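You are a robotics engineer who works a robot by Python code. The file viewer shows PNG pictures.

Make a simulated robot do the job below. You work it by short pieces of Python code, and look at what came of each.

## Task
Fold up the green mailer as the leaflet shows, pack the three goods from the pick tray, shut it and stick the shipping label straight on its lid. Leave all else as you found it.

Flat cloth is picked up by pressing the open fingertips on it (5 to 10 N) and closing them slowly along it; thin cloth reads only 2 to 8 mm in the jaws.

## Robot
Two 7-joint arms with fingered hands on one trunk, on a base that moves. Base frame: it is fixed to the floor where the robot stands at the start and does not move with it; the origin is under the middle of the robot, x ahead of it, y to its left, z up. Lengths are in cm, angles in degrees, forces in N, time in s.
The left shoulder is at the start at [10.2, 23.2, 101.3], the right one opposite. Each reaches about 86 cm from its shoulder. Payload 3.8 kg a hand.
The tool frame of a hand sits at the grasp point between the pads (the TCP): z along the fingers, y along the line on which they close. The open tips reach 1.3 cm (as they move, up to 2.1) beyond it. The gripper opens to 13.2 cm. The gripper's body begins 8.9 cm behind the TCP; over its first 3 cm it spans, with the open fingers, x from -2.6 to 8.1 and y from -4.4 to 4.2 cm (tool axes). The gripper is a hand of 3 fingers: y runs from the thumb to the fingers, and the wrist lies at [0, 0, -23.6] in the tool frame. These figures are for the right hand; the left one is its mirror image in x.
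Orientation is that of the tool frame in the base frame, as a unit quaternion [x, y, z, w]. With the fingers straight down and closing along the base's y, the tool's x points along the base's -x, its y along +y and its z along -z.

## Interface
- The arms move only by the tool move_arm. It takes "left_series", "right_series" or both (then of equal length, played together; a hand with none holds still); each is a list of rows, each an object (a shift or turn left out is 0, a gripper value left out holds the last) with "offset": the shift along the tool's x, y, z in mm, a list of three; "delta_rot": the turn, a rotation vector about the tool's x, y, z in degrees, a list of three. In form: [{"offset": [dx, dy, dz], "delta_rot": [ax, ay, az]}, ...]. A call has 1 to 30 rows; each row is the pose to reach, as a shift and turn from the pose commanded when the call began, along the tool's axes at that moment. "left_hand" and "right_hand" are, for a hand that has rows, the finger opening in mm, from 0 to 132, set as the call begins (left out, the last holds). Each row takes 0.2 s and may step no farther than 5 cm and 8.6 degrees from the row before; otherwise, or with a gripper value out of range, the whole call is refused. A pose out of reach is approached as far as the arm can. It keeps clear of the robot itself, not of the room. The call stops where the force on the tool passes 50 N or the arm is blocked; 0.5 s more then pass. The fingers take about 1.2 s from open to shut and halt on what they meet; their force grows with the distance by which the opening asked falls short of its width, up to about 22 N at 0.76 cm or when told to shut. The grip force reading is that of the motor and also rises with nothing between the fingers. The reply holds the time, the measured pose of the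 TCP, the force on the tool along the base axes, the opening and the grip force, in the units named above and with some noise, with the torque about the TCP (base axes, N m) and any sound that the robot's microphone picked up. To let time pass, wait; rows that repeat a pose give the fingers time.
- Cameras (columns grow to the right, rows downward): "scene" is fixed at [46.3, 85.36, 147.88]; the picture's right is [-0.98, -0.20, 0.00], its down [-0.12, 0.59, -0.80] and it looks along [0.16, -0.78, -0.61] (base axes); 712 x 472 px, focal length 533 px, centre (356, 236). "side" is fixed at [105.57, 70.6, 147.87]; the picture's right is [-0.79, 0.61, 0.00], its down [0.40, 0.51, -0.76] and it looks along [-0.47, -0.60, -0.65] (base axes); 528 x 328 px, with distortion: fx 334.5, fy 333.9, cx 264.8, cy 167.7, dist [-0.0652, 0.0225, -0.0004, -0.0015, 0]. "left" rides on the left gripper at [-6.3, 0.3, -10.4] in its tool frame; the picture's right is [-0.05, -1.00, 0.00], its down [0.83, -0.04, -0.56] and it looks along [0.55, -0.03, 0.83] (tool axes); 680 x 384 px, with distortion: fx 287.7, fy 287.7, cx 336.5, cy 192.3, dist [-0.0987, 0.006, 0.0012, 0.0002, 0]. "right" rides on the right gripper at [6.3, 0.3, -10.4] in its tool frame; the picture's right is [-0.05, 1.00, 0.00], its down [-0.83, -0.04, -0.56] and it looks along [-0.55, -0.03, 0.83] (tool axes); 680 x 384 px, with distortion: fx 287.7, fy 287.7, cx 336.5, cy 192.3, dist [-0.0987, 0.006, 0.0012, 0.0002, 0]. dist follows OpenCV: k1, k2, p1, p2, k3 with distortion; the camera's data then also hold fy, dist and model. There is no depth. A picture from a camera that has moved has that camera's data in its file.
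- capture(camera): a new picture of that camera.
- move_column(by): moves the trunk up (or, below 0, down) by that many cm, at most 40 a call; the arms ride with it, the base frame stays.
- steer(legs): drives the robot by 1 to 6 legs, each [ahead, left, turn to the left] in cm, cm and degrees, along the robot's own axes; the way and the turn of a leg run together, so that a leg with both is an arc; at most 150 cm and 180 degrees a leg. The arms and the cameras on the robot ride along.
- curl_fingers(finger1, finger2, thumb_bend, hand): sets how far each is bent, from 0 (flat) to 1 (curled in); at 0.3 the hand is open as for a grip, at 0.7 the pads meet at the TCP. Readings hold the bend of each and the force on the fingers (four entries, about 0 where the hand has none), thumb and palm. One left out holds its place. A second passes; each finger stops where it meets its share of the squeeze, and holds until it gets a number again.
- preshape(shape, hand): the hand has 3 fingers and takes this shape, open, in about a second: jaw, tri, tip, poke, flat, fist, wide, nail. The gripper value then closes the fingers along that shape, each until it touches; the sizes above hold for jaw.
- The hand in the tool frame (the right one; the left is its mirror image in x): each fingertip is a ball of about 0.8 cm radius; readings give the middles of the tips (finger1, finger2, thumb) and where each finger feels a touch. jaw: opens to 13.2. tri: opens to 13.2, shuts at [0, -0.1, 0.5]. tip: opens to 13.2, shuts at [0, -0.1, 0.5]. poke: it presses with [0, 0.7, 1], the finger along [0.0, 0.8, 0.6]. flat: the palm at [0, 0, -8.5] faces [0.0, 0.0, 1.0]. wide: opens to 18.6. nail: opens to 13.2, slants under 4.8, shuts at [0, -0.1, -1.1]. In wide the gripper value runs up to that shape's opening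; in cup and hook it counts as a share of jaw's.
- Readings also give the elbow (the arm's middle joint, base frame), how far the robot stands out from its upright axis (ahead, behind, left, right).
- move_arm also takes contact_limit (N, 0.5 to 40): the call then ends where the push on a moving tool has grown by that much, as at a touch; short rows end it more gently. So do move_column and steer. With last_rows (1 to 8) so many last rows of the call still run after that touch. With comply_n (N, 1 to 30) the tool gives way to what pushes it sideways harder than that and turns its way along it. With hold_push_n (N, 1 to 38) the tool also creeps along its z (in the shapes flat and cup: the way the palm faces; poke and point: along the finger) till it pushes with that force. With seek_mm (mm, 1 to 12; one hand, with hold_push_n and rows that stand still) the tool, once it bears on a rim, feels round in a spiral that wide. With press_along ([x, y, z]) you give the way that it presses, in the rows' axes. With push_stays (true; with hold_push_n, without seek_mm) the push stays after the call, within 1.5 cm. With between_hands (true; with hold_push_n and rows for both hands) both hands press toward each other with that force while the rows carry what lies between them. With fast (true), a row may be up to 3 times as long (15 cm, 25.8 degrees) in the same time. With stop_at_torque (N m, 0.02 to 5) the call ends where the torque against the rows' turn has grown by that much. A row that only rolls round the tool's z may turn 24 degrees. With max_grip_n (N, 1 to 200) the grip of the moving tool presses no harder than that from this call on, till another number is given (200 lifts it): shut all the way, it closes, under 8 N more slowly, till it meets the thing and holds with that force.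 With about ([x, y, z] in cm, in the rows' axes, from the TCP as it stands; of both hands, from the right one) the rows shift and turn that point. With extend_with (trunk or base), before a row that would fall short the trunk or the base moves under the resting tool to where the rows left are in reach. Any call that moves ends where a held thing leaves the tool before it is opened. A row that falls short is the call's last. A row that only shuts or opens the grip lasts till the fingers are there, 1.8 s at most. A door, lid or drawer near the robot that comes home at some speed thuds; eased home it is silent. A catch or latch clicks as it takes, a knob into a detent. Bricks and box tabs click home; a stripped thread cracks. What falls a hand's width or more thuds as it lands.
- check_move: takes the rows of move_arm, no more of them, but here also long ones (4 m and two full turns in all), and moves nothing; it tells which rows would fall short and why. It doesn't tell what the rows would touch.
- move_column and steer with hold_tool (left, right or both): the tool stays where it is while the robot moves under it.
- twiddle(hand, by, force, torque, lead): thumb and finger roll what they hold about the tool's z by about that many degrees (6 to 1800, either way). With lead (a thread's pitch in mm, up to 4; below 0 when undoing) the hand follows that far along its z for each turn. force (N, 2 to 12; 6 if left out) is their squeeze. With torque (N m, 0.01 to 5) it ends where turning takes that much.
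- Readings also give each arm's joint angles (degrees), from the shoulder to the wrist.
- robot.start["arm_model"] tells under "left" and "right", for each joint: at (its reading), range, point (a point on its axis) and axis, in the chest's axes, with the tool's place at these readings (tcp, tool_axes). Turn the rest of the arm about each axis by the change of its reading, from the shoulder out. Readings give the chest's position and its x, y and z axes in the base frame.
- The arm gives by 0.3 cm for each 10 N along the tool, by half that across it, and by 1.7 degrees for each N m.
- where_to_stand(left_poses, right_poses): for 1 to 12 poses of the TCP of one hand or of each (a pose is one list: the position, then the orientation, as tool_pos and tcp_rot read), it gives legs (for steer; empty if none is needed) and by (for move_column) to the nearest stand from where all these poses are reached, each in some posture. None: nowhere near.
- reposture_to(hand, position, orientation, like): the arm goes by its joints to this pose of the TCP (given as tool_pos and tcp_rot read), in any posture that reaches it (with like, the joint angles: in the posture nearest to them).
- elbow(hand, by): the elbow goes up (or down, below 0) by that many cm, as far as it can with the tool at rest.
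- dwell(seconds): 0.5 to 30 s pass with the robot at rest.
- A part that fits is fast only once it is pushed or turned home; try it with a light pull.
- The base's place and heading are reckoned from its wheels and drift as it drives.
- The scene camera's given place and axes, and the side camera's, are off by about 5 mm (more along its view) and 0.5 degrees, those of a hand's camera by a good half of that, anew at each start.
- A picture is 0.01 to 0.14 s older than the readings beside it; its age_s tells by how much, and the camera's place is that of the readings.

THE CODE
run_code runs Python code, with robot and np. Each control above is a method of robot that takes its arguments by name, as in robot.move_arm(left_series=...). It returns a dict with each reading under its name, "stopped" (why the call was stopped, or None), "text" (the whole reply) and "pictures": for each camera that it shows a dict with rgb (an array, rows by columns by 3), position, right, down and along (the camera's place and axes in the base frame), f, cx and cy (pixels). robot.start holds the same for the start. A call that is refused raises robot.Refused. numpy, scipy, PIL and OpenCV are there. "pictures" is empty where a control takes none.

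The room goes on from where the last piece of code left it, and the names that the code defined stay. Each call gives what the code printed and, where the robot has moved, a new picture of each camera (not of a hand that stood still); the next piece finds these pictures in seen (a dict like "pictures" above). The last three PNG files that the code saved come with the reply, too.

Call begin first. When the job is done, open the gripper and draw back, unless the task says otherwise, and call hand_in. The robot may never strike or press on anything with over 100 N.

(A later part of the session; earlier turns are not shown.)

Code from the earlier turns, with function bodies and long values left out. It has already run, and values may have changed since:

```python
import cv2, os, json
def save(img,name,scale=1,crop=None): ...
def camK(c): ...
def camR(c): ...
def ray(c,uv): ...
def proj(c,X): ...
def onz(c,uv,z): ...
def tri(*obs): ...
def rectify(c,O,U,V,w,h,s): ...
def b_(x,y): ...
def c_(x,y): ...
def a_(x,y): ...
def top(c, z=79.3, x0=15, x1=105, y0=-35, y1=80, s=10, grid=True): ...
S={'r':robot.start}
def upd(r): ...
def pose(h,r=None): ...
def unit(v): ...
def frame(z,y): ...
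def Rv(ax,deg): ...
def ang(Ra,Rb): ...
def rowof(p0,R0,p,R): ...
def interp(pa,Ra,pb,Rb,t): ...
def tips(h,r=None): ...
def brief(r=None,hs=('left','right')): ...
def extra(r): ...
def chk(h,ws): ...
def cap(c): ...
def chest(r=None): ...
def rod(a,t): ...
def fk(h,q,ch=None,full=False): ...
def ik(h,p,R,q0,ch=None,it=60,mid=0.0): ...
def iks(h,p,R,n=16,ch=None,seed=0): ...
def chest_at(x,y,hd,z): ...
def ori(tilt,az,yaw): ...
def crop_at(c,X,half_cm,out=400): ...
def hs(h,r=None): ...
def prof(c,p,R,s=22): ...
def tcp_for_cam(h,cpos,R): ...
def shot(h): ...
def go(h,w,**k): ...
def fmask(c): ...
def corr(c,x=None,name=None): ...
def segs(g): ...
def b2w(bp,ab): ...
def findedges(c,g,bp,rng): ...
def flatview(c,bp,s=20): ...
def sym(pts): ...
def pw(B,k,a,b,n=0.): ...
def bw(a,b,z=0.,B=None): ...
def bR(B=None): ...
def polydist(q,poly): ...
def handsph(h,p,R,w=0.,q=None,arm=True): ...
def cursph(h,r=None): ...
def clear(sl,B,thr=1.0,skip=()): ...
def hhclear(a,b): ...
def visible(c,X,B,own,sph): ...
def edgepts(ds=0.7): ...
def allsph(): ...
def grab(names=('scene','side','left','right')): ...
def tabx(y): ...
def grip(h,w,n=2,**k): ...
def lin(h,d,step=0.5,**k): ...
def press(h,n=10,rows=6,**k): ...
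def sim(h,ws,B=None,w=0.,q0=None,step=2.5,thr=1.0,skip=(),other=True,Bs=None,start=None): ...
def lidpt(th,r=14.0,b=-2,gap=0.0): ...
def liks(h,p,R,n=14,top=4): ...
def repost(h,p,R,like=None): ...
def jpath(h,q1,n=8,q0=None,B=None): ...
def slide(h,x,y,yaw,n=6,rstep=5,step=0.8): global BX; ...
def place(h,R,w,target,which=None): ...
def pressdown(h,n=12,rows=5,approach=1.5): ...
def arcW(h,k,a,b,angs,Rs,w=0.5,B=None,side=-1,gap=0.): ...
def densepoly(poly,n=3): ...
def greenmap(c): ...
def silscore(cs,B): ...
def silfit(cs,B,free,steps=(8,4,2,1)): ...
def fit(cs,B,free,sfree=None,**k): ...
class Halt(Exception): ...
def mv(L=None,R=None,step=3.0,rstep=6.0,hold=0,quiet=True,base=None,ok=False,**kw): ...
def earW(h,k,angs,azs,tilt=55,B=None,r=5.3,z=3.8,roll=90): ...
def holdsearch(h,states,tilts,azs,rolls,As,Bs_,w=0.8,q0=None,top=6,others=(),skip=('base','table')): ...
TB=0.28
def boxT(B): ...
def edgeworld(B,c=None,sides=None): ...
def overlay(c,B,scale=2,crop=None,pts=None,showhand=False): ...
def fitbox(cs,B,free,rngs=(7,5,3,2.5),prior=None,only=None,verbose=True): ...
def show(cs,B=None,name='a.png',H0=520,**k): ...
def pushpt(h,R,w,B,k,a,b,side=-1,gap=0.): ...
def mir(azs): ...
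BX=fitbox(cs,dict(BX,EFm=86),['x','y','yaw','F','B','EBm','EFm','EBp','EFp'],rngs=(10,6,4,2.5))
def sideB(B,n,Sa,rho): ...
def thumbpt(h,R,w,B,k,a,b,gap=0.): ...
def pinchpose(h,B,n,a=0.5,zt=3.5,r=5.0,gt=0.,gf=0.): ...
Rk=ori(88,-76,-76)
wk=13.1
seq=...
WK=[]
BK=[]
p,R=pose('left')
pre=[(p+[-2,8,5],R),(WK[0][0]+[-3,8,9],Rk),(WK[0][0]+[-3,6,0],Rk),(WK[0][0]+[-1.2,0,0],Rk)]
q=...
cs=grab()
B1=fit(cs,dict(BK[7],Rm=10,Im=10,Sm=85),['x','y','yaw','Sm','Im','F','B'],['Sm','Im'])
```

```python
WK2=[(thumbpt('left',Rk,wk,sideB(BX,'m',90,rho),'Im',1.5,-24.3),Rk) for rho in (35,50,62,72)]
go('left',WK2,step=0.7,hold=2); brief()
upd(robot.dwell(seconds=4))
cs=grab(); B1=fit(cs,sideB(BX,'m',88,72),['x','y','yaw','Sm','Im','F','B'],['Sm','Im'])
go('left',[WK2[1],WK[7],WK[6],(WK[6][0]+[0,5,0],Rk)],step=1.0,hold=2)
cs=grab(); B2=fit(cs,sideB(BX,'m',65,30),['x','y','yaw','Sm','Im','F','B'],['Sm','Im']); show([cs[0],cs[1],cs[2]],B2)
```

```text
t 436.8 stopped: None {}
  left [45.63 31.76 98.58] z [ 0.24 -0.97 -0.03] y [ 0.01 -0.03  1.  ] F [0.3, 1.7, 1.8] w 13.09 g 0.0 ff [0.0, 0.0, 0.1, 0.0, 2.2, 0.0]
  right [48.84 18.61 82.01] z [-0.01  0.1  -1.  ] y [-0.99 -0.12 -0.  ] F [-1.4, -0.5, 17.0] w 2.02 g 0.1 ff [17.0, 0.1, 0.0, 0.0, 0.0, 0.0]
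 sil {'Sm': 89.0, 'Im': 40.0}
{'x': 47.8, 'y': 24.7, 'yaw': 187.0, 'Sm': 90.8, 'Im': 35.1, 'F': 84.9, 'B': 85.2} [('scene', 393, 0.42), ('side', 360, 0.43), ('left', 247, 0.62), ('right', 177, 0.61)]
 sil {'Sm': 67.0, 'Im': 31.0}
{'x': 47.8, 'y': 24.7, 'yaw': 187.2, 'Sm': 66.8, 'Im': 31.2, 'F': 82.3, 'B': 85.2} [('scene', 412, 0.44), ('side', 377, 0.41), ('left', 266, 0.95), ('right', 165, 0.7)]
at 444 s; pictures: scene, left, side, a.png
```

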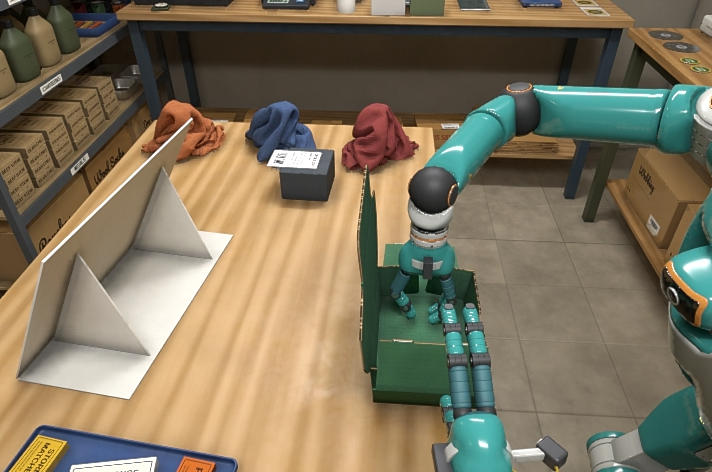

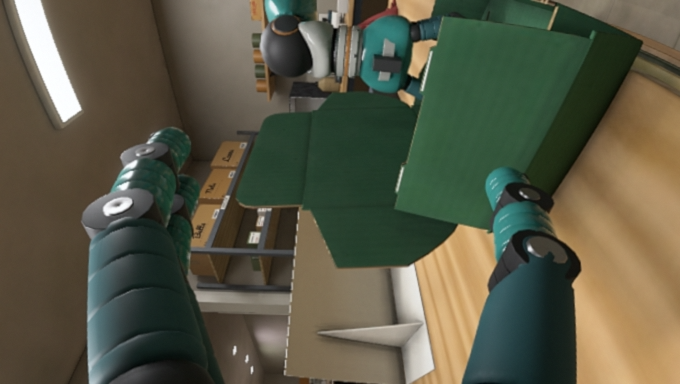

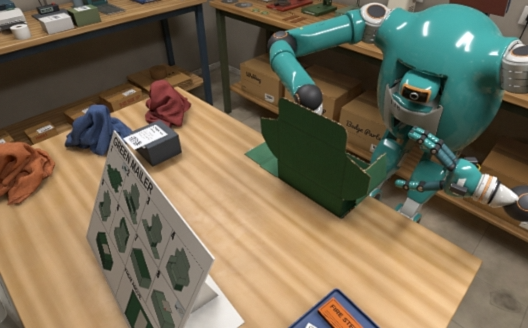

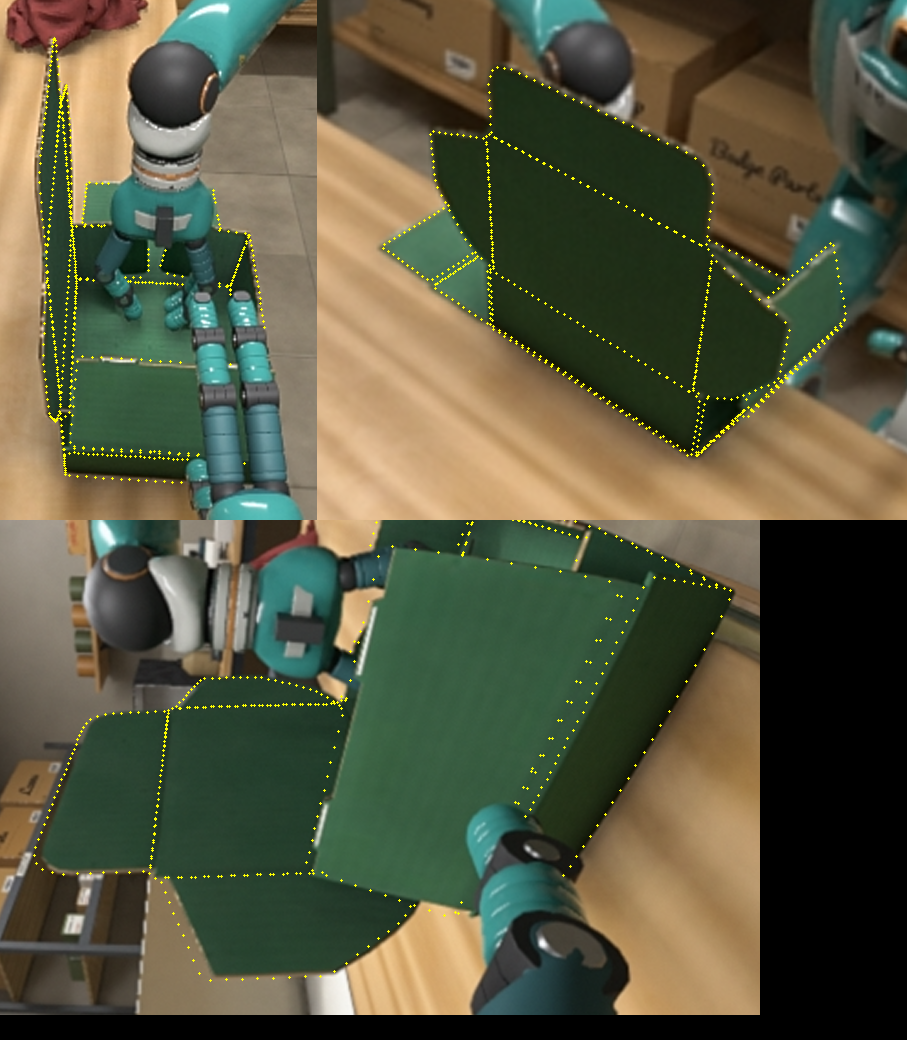

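```python
def sideB(B,n,Sa,rho):
    r1=min(rho*0.7,90); return dict(B,**{'S'+n:Sa,'R'+n:r1,'I'+n:rho-r1})
BX=dict(B2,F=84.7)
PS=[(67,46,3.6,4.2,1.2,1.2),(75,48,3.6,4.2,0,0.3),(83,55,3.6,4.3,0,0),(89,65,3.6,4.4,0,0),(90,80,3.5,4.5,0,0),(90,95,3.4,4.5,0,0),(90,108,3.3,4.5,0,0),(90,120,3.2,4.5,0,0),(90,132,3.1,4.5,0,0),(90,144,3.0,4.5,0,0),(90,155,2.9,4.5,0,0),(90,165,2.8,4.5,0,0),(90,173,2.7,4.5,0,0)]
def pinchplan(h,n,PS,a=0.3):
    out=[]
    for Sa,rho,zt,r,gt,gf in PS:
        Bt=sideB(BX,n,Sa,rho); out.append((*pinchpose(h,Bt,n,a,zt,r,gt,gf),Bt))
    return out
PP=pinchplan('left','m',PS); q=None; st=None
for i,(p_,R_,w_,Bt) in enumerate(PP):
    print(PS[i][:2],'w',round(w_,1),'tilt',round(np.degrees(np.arccos(-R_[2,2]))),end=' ')
    q=sim('left',[(p_,R_)],Bs=[Bt],w=w_,q0=q,start=st,thr=0.9,skip=('EFm','EBm')); st=(p_,R_)
print(chk('left',[a[:2] for a in PP]))
```

```text
(67, 46) w 8.4 tilt 89 0 [45.6 40.  87.7] err 0.0 margin 37 [ 78  71 -94  90  25  57  41] {'table': ('thprox', 0.6)} 
(75, 48) w 7.5 tilt 82 0 [45.9 37.9 88.1] err 0.0 margin 48 [ 83  72 -95  95  20  47  46] {'Sm': ('thtip', 0.0), 'Im': ('f2tip', 0.3)} 
(83, 55) w 7.4 tilt 68 0 [46.1 36.3 88.1] err 0.0 margin 41 [  94   74 -101  102    9   34   61] {'Sm': ('thtip', 0.0), 'Im': ('f2tip', 0.0)} 
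(89, 65) w 7.3 tilt 56 0 [46.2 35.2 87.8] err 0.0 margin 36 [ 107   71 -111  106   -4   26   78] {'Sm': ('thtip', 0.0), 'Im': ('f1tip', 0.0)} 
(90, 80) w 7.0 tilt 47 0 [46.3 34.6 87.3] err 0.0 margin 27 [ 118   67 -120  107  -14   22   93] {'Sm': ('thtip', 0.0), 'Im': ('f1tip', 0.0)} 
(90, 95) w 6.5 tilt 40 0 [46.3 34.3 86.6] err 0.0 margin 19 [ 126   62 -127  107  -20   21  103] {'Sm': ('thtip', 0.0), 'Im': ('f2tip', 0.0)} 
(90, 108) w 5.9 tilt 33 0 [46.3 34.3 86. ] err 0.0 margin 14 [ 131   56 -133  107  -24   21  112] {'Sm': ('thtip', 0.0), 'Im': ('f1tip', 0.0)} 
(90, 120) w 5.3 tilt 27 0 [46.3 34.3 85.5] err 0.0 margin 10 [ 135   51 -136  106  -27   21  119] {'Sm': ('thtip', 0.0), 'Im': ('f1tip', 0.0)} 
(90, 132) w 4.6 tilt 22 0 [46.3 34.5 85. ] err 0.0 margin 7 [ 138   47 -139  105  -30   22  125] {'Sm': ('thtip', 0.0), 'Im': ('f1tip', 0.0)} 
(90, 144) w 3.8 tilt 17 0 [46.3 34.7 84.5] err 0.0 margin 6 [ 140   43 -140  104  -33   24  130] {'Sm': ('thtip', 0.0), 'Im': ('f1tip', 0.0)} 
(90, 155) w 3.1 tilt 14 0 [46.2 35.  84.2] err 0.0 margin 6 [ 140   41 -141  103  -36   26  135] {'Sm': ('thtip', 0.0), 'Im': ('f1tip', 0.0)} 
(90, 165) w 2.3 tilt 11 0 [46.2 35.3 83.9] err 0.0 margin 6 [ 140   39 -141  102  -39   28  138] {'Sm': ('thtip', 0.0), 'Im': ('f1tip', 0.0)} 
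(90, 173) w 1.7 tilt 10 0 [46.2 35.6 83.7] err 0.0 margin 7 [ 140   40 -140  102  -42   29  141] {'Sm': ('thtip', 0.0), 'Im': ('f1tip', 0.0)} 
every row is in reach
left fingertips at the last pose, as now bent (base frame): [[45.9, 28.2, 84.4], [48.3, 28.4, 84.4], [45.3, 42.8, 82.0]]
at 444 s; pictures: scene, side
```

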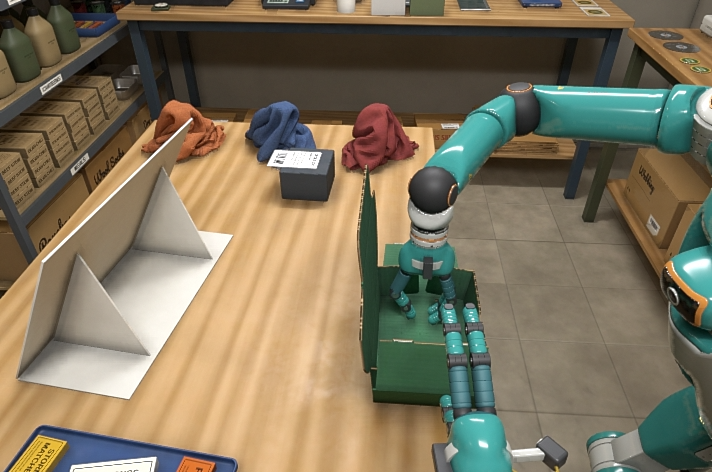

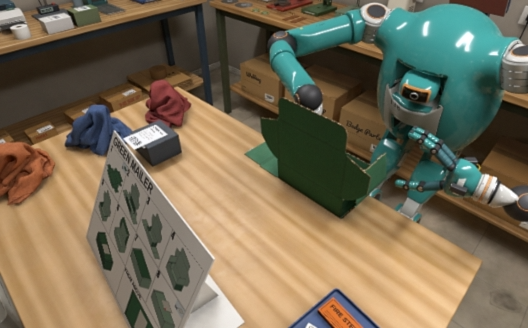

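```python
def runpinch(h,PP,idx,step=0.6):
    for i in idx:
        p_,R_,w_,Bt=PP[i]; k={}
        if abs(w_*10-S.get('w'+h,-99))>=3.2: k={h+'_hand':float(max(w_*10,0))}; S['w'+h]=w_*10
        r=go(h,(p_,R_),step=step,rstep=3,**k)
        print(i,'w',r[h+'_width'],'F',r[h+'_force'],'ff',r[h+'_finger forces'],{k:v for k,v in r.items() if 'sound' in k})
p_,R_,w_,_=PP[1]; out=-bR()[:,1]
go('left',(p_+out*5+[0,0,3],R_),left_hand=w_*10,step=1.5); S['wleft']=w_*10
go('left',(p_+out*3+[0,0,0.4],R_),step=1.0)
runpinch('left',PP,range(1,8))
cs=grab(); B1=fit(cs,PP[7][3],['x','y','yaw','Sm','Im','F','B'],['Sm','Im']); show([cs[0],cs[2],cs[3]],B1)
```

```text
1 w 7.49 F [-0.3, 0.3, 1.0] ff [0.1, 0.2, 0.1, 0.0, 0.0, 0.0] {}
2 w 7.5 F [-0.2, -0.3, 1.5] ff [0.2, 0.3, 0.0, 0.0, 0.0, 0.0] {}
3 w 7.55 F [0.1, 0.7, 1.1] ff [0.7, 0.5, 0.0, 0.0, 0.1, 0.0] {}
4 w 7.26 F [-0.7, 1.1, 0.8] ff [0.9, 0.8, 0.1, 0.0, 0.1, 0.0] {}
5 w 6.77 F [-0.5, 0.7, 1.4] ff [0.8, 0.9, 0.1, 0.1, 0.0, 0.1] {}
6 w 5.97 F [0.2, -0.1, 2.2] ff [1.2, 1.1, 0.0, 0.0, 0.0, 0.0] {}
7 w 5.43 F [-1.1, -0.1, 2.1] ff [1.1, 1.2, 0.0, 0.0, 0.0, 0.0] {}
 sil {'Sm': 89.0, 'Im': 36.0}
{'x': 47.9, 'y': 24.7, 'yaw': 186.9, 'Sm': 89.5, 'Im': 33.7, 'F': 85.1, 'B': 85.3} [('scene', 430, 0.46), ('side', 305, 0.46), ('left', 168, 0.49), ('right', 148, 0.53)]
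at 457 s; pictures: scene, left, side, a.png
```

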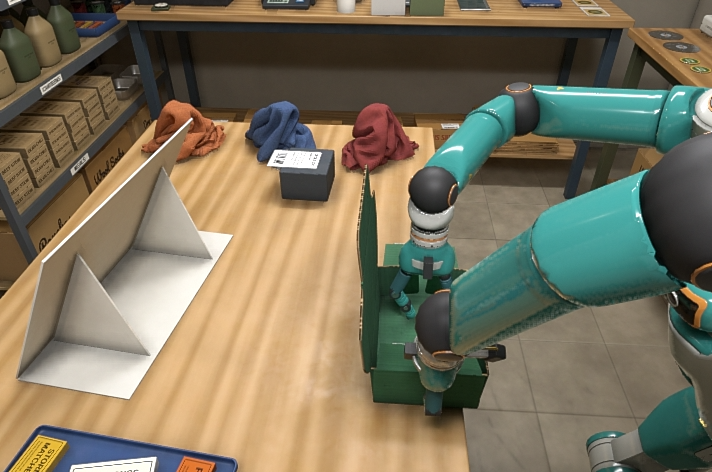

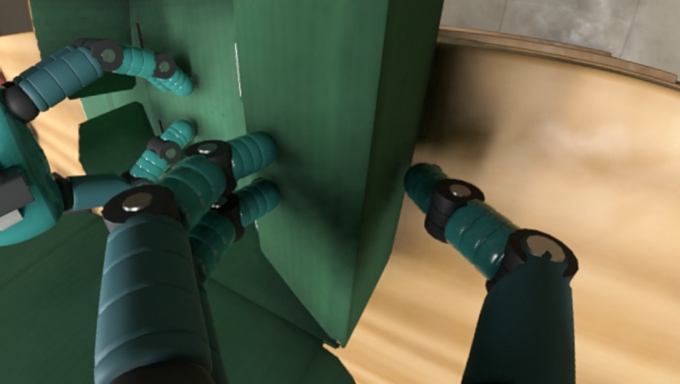

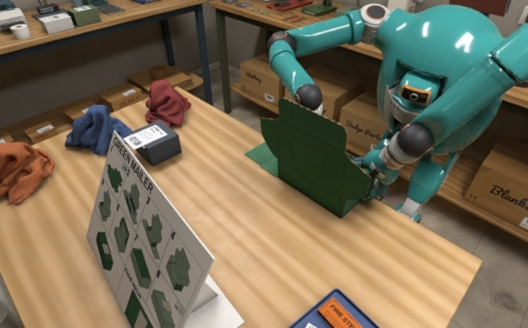

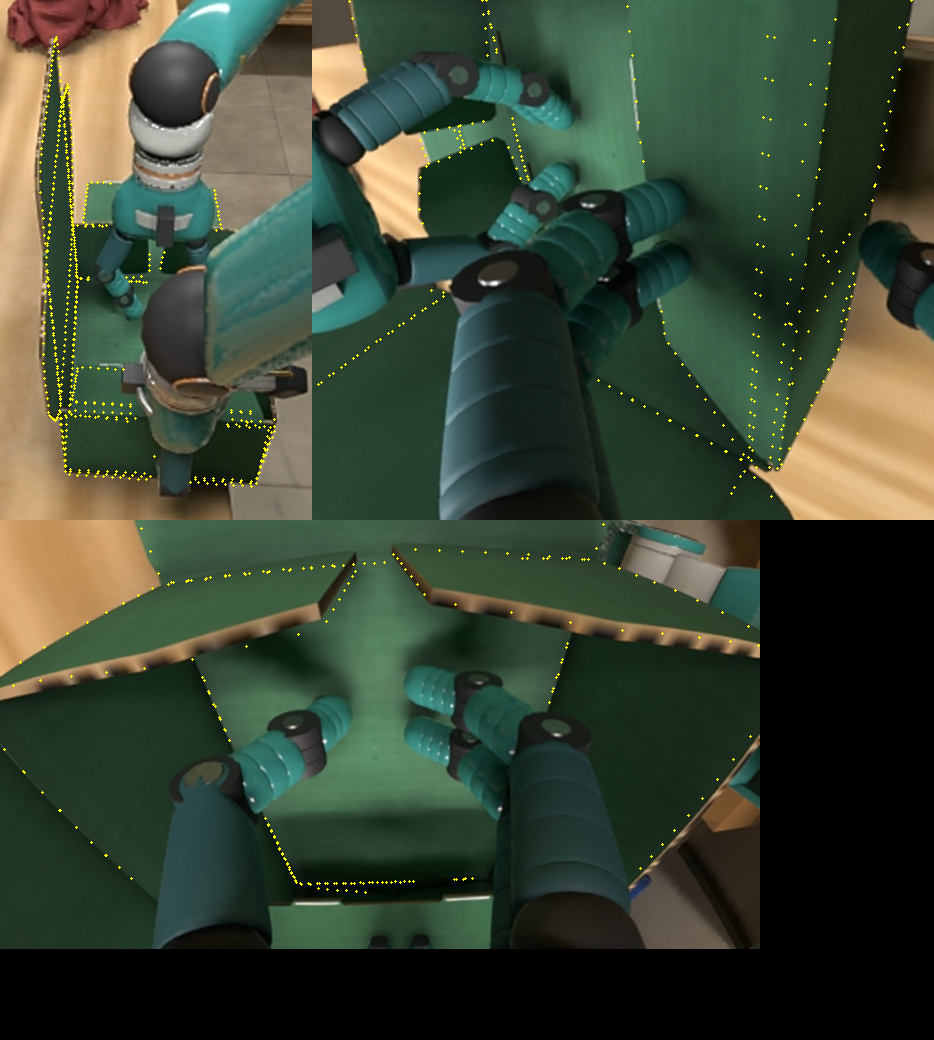

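```python
runpinch('left',PP,range(8,13))
print(S['r']['text'][-600:])
cs=grab(); B1=fit(cs,PP[12][3],['x','y','yaw','Sm','Im','F','B'],['Sm']); 
save(cs[3]['rgb'],'a.png',3,(180,200,500,384))
```

```text
note: {'stopped in row 2 (left hand)': 'the held thing left the tool; the commanded pose is now the measured one'}
t 458.0 stopped: stopped in row 2 (left hand): the held thing left the tool; the commanded pose is now the measured one {}
  left [46.17 34.4  84.93] z [ 0.04 -0.38 -0.93] y [ 0.12 -0.92  0.38] F [1.0, -2.6, 1.5] w 4.74 g 0.1 ff [0.9, 1.1, 0.0, 0.0, 0.0, 0.1]
Traceback (most recent call last):
  File "code73", line 2, in <module>
    runpinch('left',PP,range(8,13))
    ~~~~~~~~^^^^^^^^^^^^^^^^^^^^^^^
  File "code72", line 6, in runpinch
    r=go(h,(p_,R_),step=step,rstep=3,**k)
  File "code18", line 8, in go
    def go(h,w,**k): return mv(**{('L' if h=='left' else 'R'):w},**k)
                            ~~^^^^^^^^^^^^^^^^^^^^^^^^^^^^^^^^^^^^^^^
  File "code43", line 26, in mv
    if bad and not ok and 'contact_limit' not in kw: raise Halt(bad)
                                                     ^^^^^^^^^^^^^^^
Halt: stopped in row 2 (left hand): the held thing left the tool; the commanded pose is now the measured one
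at 458 s; pictures: scene, left, side
```

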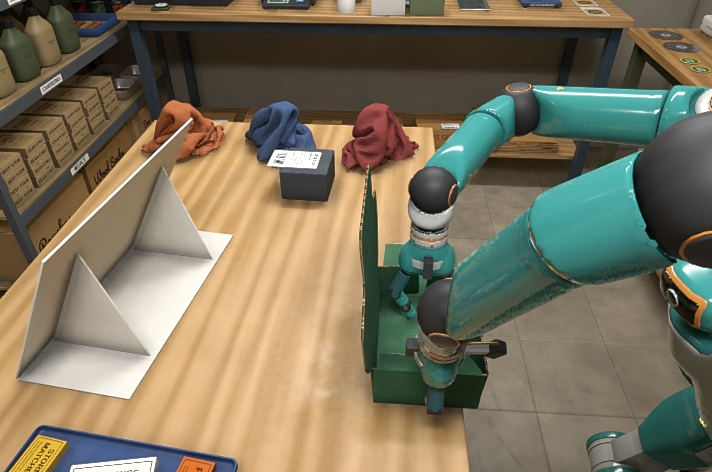

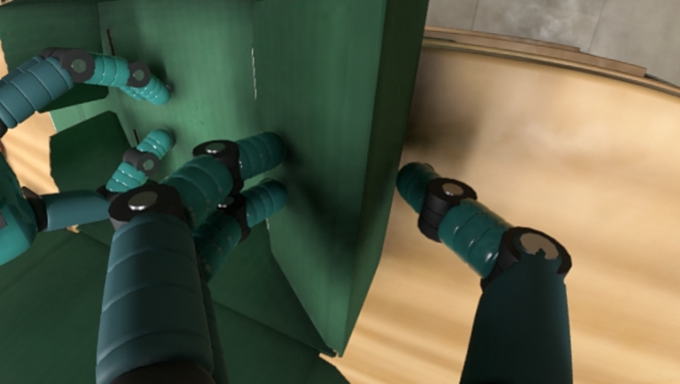

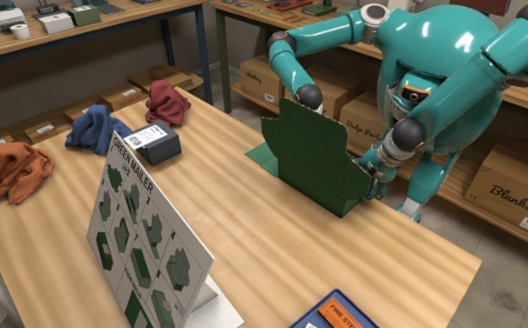

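```python
def runpinch(h,PP,idx,step=0.6):
    for i in idx:
        p_,R_,w_,Bt=PP[i]; k={}
        if abs(w_*10-S.get('w'+h,-99))>=3.2: k={h+'_hand':float(max(w_*10,0))}; S['w'+h]=w_*10
        r=go(h,(p_,R_),step=step,rstep=3,ok=True,**k)
        if r['stopped'] and 'held thing' in r['stopped']: r=go(h,(p_,R_),step=step,rstep=3)
        elif r['stopped']: raise Halt(r['stopped'])
        print(i,'w',r[h+'_width'],'F',r[h+'_force'],'ff',r[h+'_finger forces'],{k:v for k,v in r.items() if 'sound' in k})
runpinch('left',PP,range(9,13))
cs=grab(); B1=fit(cs,PP[12][3],['x','y','yaw','Sm','Im','F','B'],['Sm']); 
save(cs[3]['rgb'],'a.png',3,(180,200,500,384))
```

```text
9 w 3.99 F [-1.3, -1.9, 2.6] ff [1.6, 1.5, 0.0, 0.0, 0.2, 0.0] {}
10 w 2.95 F [-0.7, -0.7, 0.4] ff [1.7, 1.6, 0.1, 0.1, 2.4, 0.0] {}
11 w 2.48 F [-0.2, -0.9, 2.5] ff [3.1, 3.0, 0.0, 0.0, 4.5, 0.0] {}
12 w 2.19 F [-1.5, -6.4, 6.8] ff [9.0, 9.1, 0.0, 0.1, 11.2, 0.0] {}
 sil {'Sm': 132.0}
{'x': 47.8, 'y': 24.7, 'yaw': 187.0, 'Sm': 152.7, 'Im': 83.0, 'F': 87.3, 'B': 86.1} [('scene', 369, 0.33), ('side', 312, 0.35), ('left', 118, 1.07), ('right', 141, 0.53)]
at 462 s; pictures: scene, left, side, a.png
```

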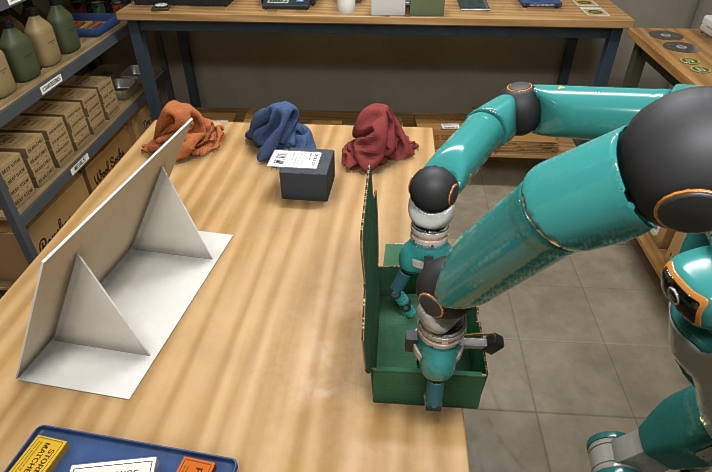

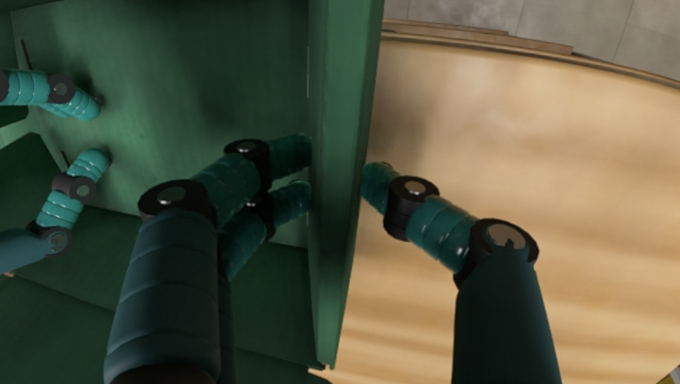

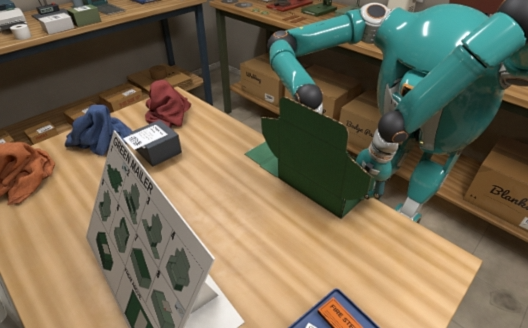

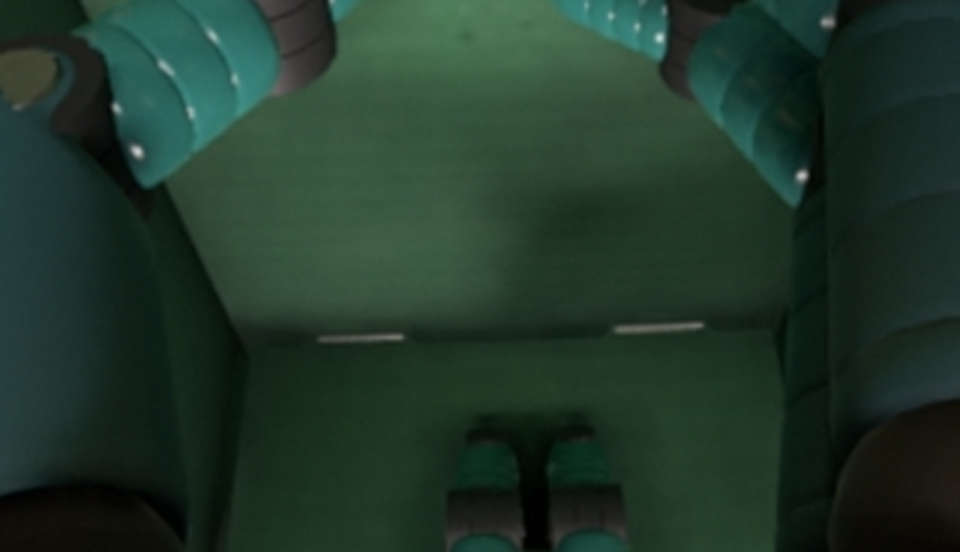

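```python
def rep(h,r=None):
    r=r or S['r']; e={k:v for k,v in extra(r).items() if not any(s in k for s in ('joints allow','_touch','still pressing'))}
    print('w',r[h+'_width'],'F',r[h+'_force'],'ff',r[h+'_finger forces'],'p',r[h+'_tool_pos'],e,r['stopped'])
p_,R_,w_,_=PP[12]
r=go('left',(p_+[0,0,0.45],R_),step=0.2,hold=2,ok=True); rep('left')
for w in (13,9):
    r=grip('left',w,n=3); rep('left')
cs=grab(('right','left')); save(cs[0]['rgb'],'a.png',3,(180,260,500,384))
```

```text
w 2.01 F [0.0, -8.4, -0.3] ff [5.3, 4.9, 0.1, 0.1, 2.8, 0.0] p [46.34, 35.6, 84.19] {'left_mean force': [-0.45, -7.77, 0.62], 'right_mean force': [-0.13, 1.68, 16.79]} None
w 1.93 F [-0.1, -7.4, 1.3] ff [10.6, 10.6, 0.0, 0.0, 13.2, 0.0] p [46.34, 35.59, 84.17] {'left_mean force': [-1.05, -7.71, 0.52], 'right_mean force': [-0.34, 1.6, 18.05]} None
w 1.93 F [-0.9, -8.2, 0.7] ff [11.3, 11.4, 0.0, 0.0, 14.8, 0.0] p [46.34, 35.59, 84.17] {'left_mean force': [-0.51, -7.99, 0.77], 'right_mean force': [-0.43, 1.04, 19.31]} None
at 465 s; pictures: scene, side, a.png
```

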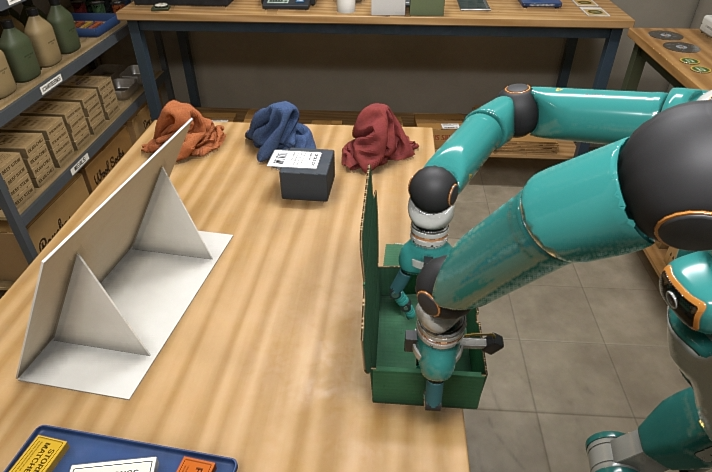

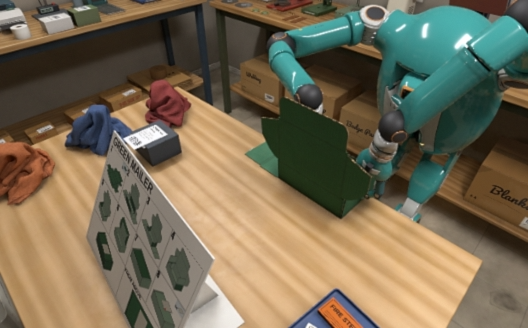

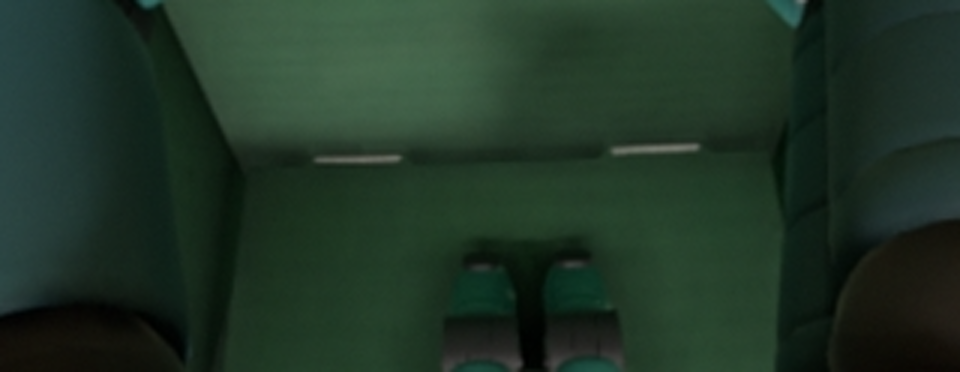

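```python
cs=grab()
def tob(X,B=None):
    R,t=boxT(B or BX)['base']; return (np.array(X)-t)@R
BX=fitbox(cs,sideB(BX,'m',90,168),['x','y','yaw','F','B'],rngs=(5,3,2.5),only=['base','F','B','L','T','Wp','Wm','Sp','Ip','EFp','EBp'])
for uv in ((284.5,313),(313.5,312.7),(383.5,310),(413,308.7)): print(tob(onz(cs[3],uv,80.3)))
print([tob(t) for t in tips('left')]); print([tob(pose('left')[0]+pose('left')[1]@np.array(t)) for t in S['r']['left_touch']])
save(np.hstack([crop_at(cs[0],bw(0,-11.5,4),11,600),crop_at(cs[1],bw(0,-11.5,4),11,600)]),'a.png')
g_=np.clip((cs[2]['rgb']/255.)**0.7*255,0,255).astype(np.uint8); save(g_,'b.png',2.5,(200,0,480,384))
```

```text
{'x': 47.9, 'y': 24.8, 'yaw': 186.7, 'F': 85.9, 'B': 86.3} [('scene', 303, 0.39), ('side', 248, 0.44), ('left', 98, 0.69), ('right', 112, 0.55)]
[-5.46 -9.29  0.17]
[-2.98 -9.34  0.17]
[ 2.96 -9.29  0.17]
[ 5.46 -9.32  0.17]
[array([ 1.51, -8.97,  3.9 ]), array([-0.9 , -8.94,  3.91]), array([  0.36, -12.24,   3.61])]
[array([ 1.41, -9.43,  3.73]), array([-0.86, -9.47,  3.72]), array([  0.29, -11.63,   3.39])]
at 465 s; pictures: a.png, b.png
```

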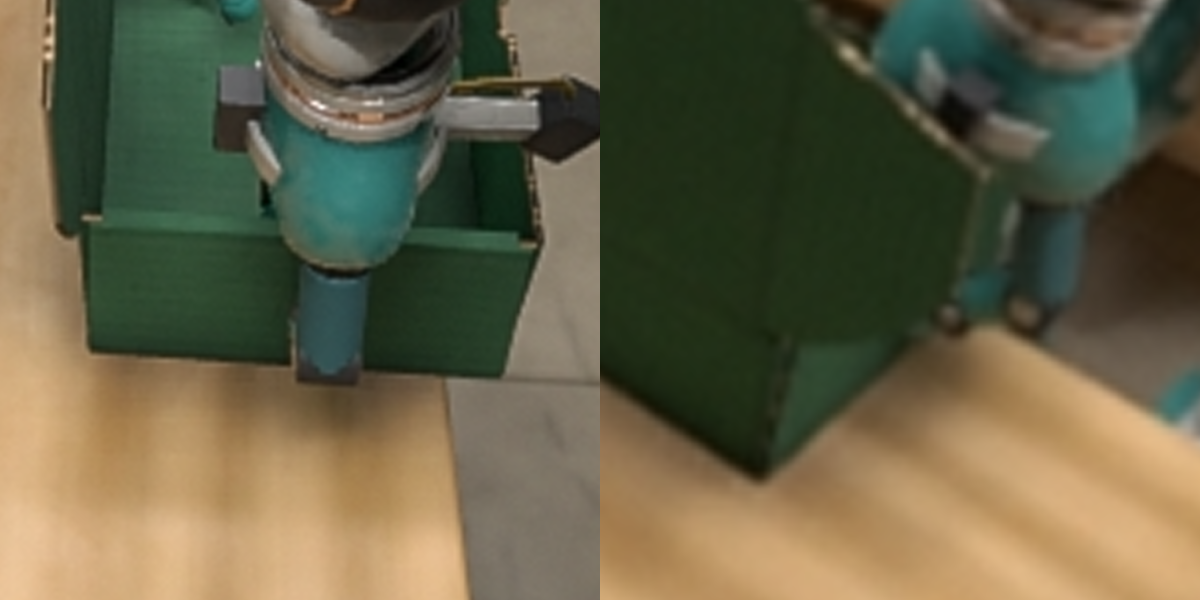

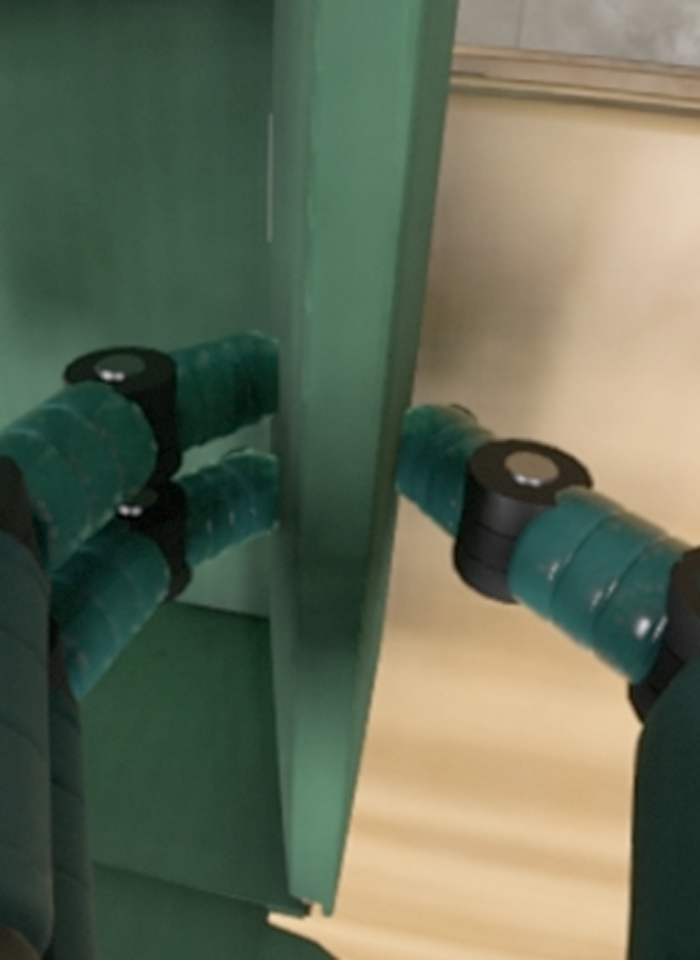

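```python
av=bR()[:,0]; p,R=pose('left'); base={'left':(PP[12][0]+[0,0,0.45],PP[12][1])}
sg=1 if (Rv(av,5)@R[:,1])[2]>R[2,1] else -1
for d in (4,8,12,16):
    r=mv(L=(base['left'][0] if False else PP[12][0]+[0,0,0.45],Rv(av,sg*d)@PP[12][1]),rstep=2,hold=1,base=base,ok=True); base={'left':S['cmd']['left']} if not r['stopped'] else None
    rep('left')
    if r['left_width']<1.4: break
cs=grab(('right',)); save(cs[0]['rgb'],'a.png',3,(180,260,500,384))
```

```text
w 1.84 F [0.3, -6.2, -0.2] ff [10.9, 10.7, 0.2, 0.0, 16.0, 0.0] p [46.29, 35.6, 83.96] {} None
w 1.78 F [-0.7, -4.5, 1.3] ff [10.3, 10.2, 0.0, 0.0, 16.4, 0.0] p [46.25, 35.83, 83.97] {} None
w 1.73 F [-0.3, -2.5, 0.9] ff [10.0, 9.9, 0.0, 0.1, 18.3, 0.0] p [46.18, 35.89, 83.98] {} None
w 1.66 F [-0.3, -2.9, -0.6] ff [10.2, 9.8, 0.0, 0.0, 17.7, 0.1] p [46.18, 35.94, 83.96] {} None
at 469 s; pictures: scene, left, side, a.png
```

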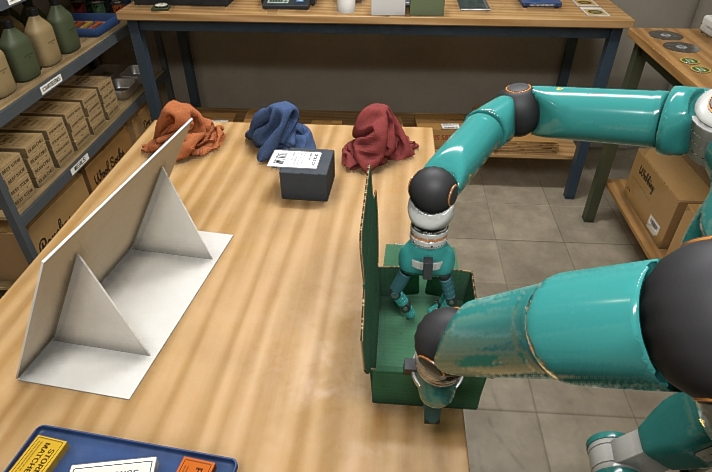

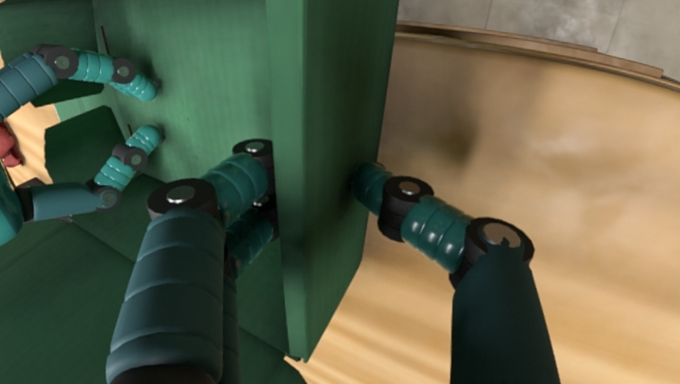

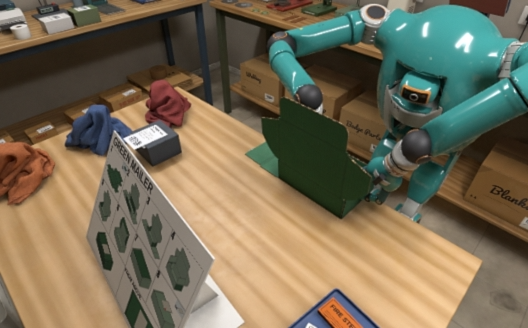

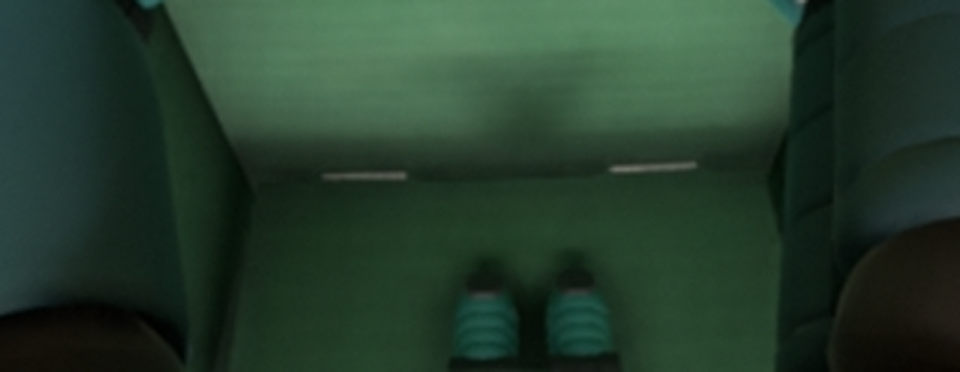

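```python
def tabs(c,box,n='m'):
    x0,y0,x1,y1=box; im=c['rgb'][y0:y1,x0:x1].astype(float); m=(im[...,0]>0.8*im[...,1])&(im[...,0]>60)
    nl,lab,st,cen=cv2.connectedComponentsWithStats(m.astype(np.uint8))
    return [np.round(tob(onz(c,cen[i]+[x0,y0],80.33)),2) for i in range(1,nl) if st[i,4]>8]
print(tabs(cs[0],(270,290,430,335)),[tob(t) for t in tips('left')])
def tipspose(h,n,ut,zt,uf,zf,a=0.3):
    s=1 if n=='p' else -1; T_=bw(a,s*ut,zt); F_=bw(a,s*uf,zf); y=unit(F_-T_); z=np.cross(bR()[:,0],y); z=z if z[2]<0 else -z; R=frame(z,y)
    return (T_+F_)/2-R@[0,0,0.48],R,np.linalg.norm(F_-T_)-1.68
grip('left',30); rep('left'); cs=grab(('right',)); print(tabs(cs[0],(270,290,430,335)))
p_,R_,w_=tipspose('left','m',12.5,2.2,9.1,1.7); print(w_)
sim('left',[(p_,R_)],B=sideB(BX,'m',90,172),w=3.0,thr=1.0); print(chk('left',(p_,R_)))
```

```text
[array([  4.18, -10.2 ,   0.2 ]), array([ -3.87, -10.21,   0.2 ])] [array([ 1.64, -9.56,  4.09]), array([-0.77, -9.62,  4.09]), array([  0.39, -12.34,   3.15])]
w 3.02 F [0.3, -0.4, -1.0] ff [0.1, 0.0, 0.1, 0.0, 0.0, 0.1] p [46.21, 35.9, 84.14] {'left_mean force': [-0.08, -0.42, 0.02], 'right_mean force': [0.18, 1.6, 18.1]} None
[array([  4.2 , -10.19,   0.2 ]), array([ -4.04, -10.17,   0.2 ])]
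1.7565680554879168
0 [46.4 35.4 82.6] err 0.0 margin 6 [ 140   27 -139   93  -49   45  154] {'EFm': ('thtip', 0.4), 'EBm': ('thtip', 0.8), 'Sm': ('thtip', 0.6), 'Im': ('f1tip', 0.4), 'base': ('f1tip', 0.7), 'table': ('f1tip', 0.9)} 
every row is in reach
left fingertips at the last pose, as now bent (base frame): [[45.4, 33.1, 81.6], [47.8, 33.4, 81.6], [46.0, 37.8, 82.4]]
at 471 s; pictures: scene, left, side
```

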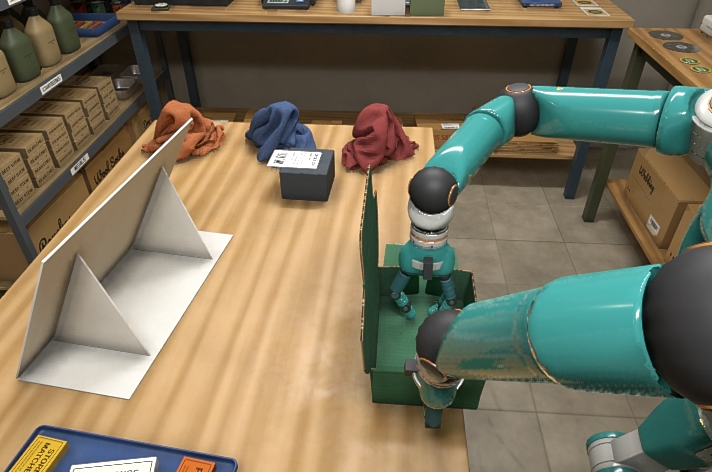

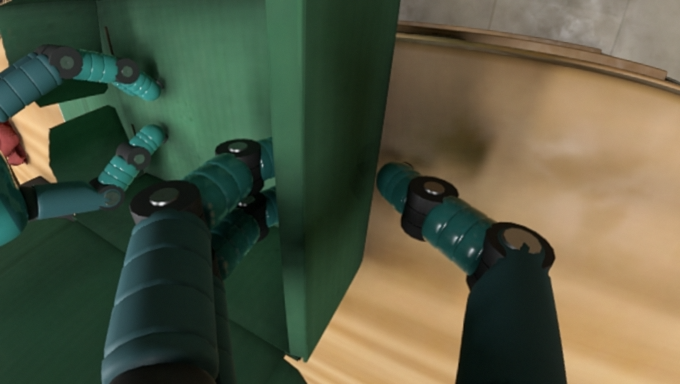

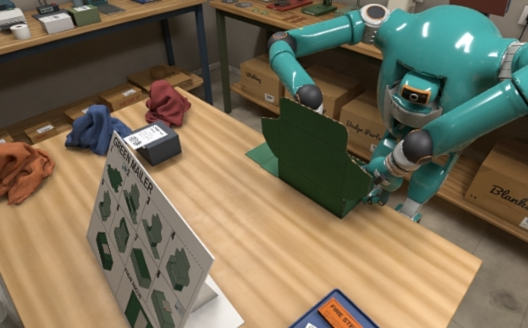

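```python
def squeeze(h,n,box,rolls=(4,8,12,16),zt=2.2,zf=1.75,uf=9.5):
    p_,R_,w_=tipspose(h,n,12.45,zt,uf,zf)
    go(h,(p_,R_),step=0.6,rstep=3,hold=2); rep(h)
    o='right' if h=='left' else 'left'
    r=grip(h,4,n=4); rep(h); print(tabs(grab((o,))[0],box))
    av=bR()[:,0]; sg=1 if (Rv(av,5)@R_[:,1])[2]>R_[2,1] else -1; base={h:(p_,R_)}
    for d in rolls:
        if any('sound' in k or 'click' in str(v) for k,v in extra(S['r']).items()): break
        r=mv(**{('L' if h=='left' else 'R'):(p_,Rv(av,sg*d)@R_)},rstep=2,hold=1,base=base,ok=True); base={h:S['cmd'][h]} if not r['stopped'] else None
        rep(h); print(tabs(grab((o,))[0],box))
squeeze('left','m',(270,290,430,335),rolls=())
save(grab(('right',))[0]['rgb'],'a.png',3,(180,260,500,384))
```

```text
w 3.03 F [0.0, 0.1, 0.6] ff [0.0, 0.1, 0.1, 0.1, 0.0, 0.0] p [46.33, 35.56, 82.46] {'left_mean force': [-0.02, 0.33, 0.06], 'right_mean force': [-0.38, 0.64, 18.48]} None
w 1.27 F [0.2, 5.4, 0.1] ff [5.8, 5.8, 0.0, 0.0, 16.3, 0.0] p [46.28, 35.81, 82.4] {'left_mean force': [0.07, 1.27, 0.08], 'right_mean force': [-0.54, -0.44, 17.48]} None
[array([  4.6 , -11.01,   0.2 ])]
at 477 s; pictures: scene, left, side, a.png
```

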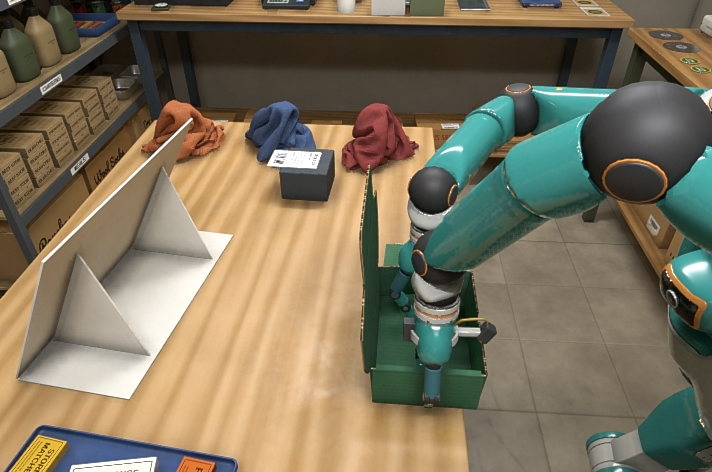

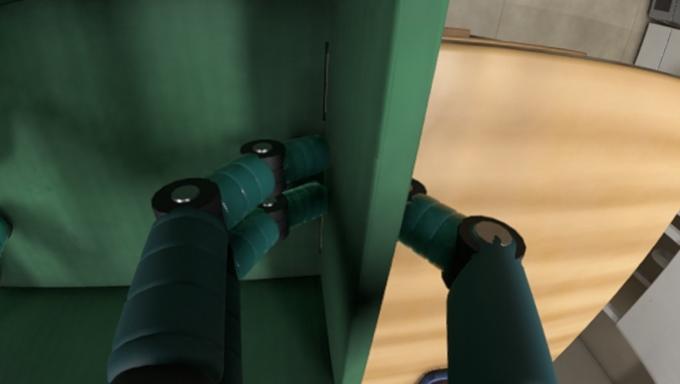

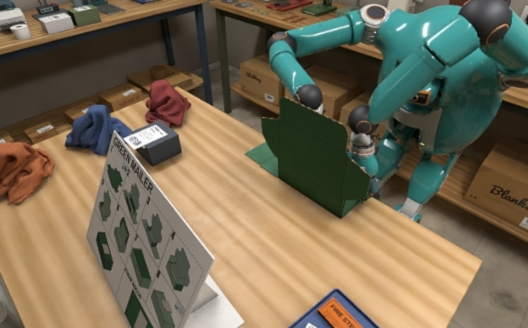

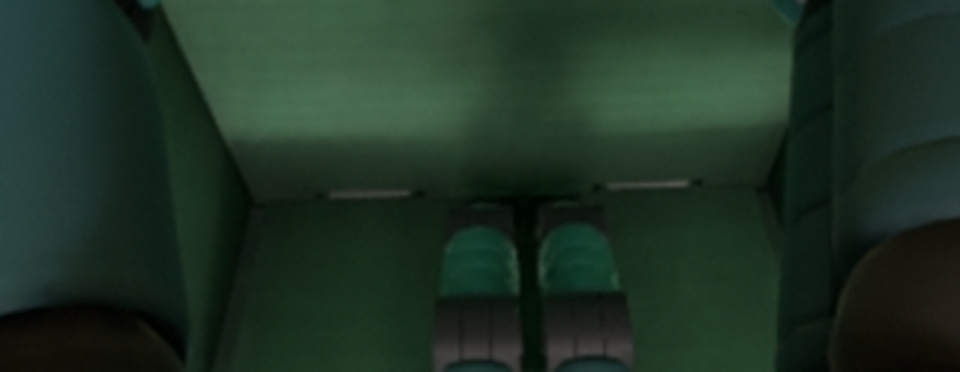

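```python
print(S['r']['text'])
r=upd(robot.dwell(seconds=1.5)); rep('left')
c=grab(('left',))[0]; g_=np.clip((c['rgb']/255.)**0.55*255,0,255).astype(np.uint8); save(g_,'b.png',4,(260,20,400,290))
```

```text
t: 476.5
left_tool_pos: [46.28, 35.81, 82.4]
left_tcp_rot: [0.995, 0.059, -0.008, -0.076]
left_force: [0.2, 5.4, 0.1]
left_mean force: [0.07, 1.27, 0.08]
left_ft_torque: [-0.03, 0.03, 0.01]
left_width: 1.27
left_grip_force: 22.0
left_shape: jaw
left_bend: [0.68, 0.68, 0.68]
left_finger forces: [5.8, 5.8, 0.0, 0.0, 16.3, 0.0]
left_fingertips: [[-1.21, 1.14, 0.3], [1.27, 1.18, 0.2], [-0.02, -0.92, 0.19]]
left_touch: [[-1.11, 0.54, 0.42], [1.21, 0.73, 0.41], [0.03, -0.22, 0.08]]
left_joint angles: [143.2, 23.0, -144.4, 93.5, -39.6, 41.4, 147.7]
left_elbow: [32.41, 44.33, 128.8]
right_tool_pos: [48.84, 18.59, 81.75]
right_tcp_rot: [0.747, -0.663, -0.036, -0.031]
right_force: [0.2, -1.6, 17.9]
right_mean force: [-0.54, -0.44, 17.48]
right_still pressing with: 18
right_ft_torque: [-0.31, 0.29, -0.01]
right_width: 2.06
right_grip_force: 0.0
right_shape: jaw
right_bend: [0.64, 0.64, 0.63]
right_finger forces: [18.3, 0.0, 0.1, 0.0, 0.1, 0.0]
right_fingertips: [[1.18, 1.82, 0.59], [-1.22, 1.77, 0.43], [0.02, -1.89, 0.44]]
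right_touch: [[1.64, 1.71, 1.38], -, -]
right_joint angles: [90.8, 49.4, -69.6, 96.6, -96.2, 81.6, 62.3]
right_elbow: [36.16, -10.56, 107.39]
left joints allow a turn about the tool's z of: [340.0, -20.0]
trunk travel left (down, up): [-42.0, 6.1]
robot x, y, heading: [-1.62, 25.14, 3.0]
stands out: [56.6, 28.0, 30.3, 43.6]
chest position: [0.89, 25.19, 112.17]
chest axes: [[0.9325, 0.049, -0.3579], [-0.0527, 0.9986, -0.0005], [0.3573, 0.0194, 0.9338]]
w 1.26 F [0.2, 5.2, 0.2] ff [5.7, 5.9, 0.1, 0.1, 16.3, 0.0] p [46.28, 35.81, 82.39] {'left_mean force': [-0.05, 4.52, 0.02], 'right_mean force': [-0.72, -1.26, 17.88]} None
at 478 s; pictures: scene, side, b.png
```

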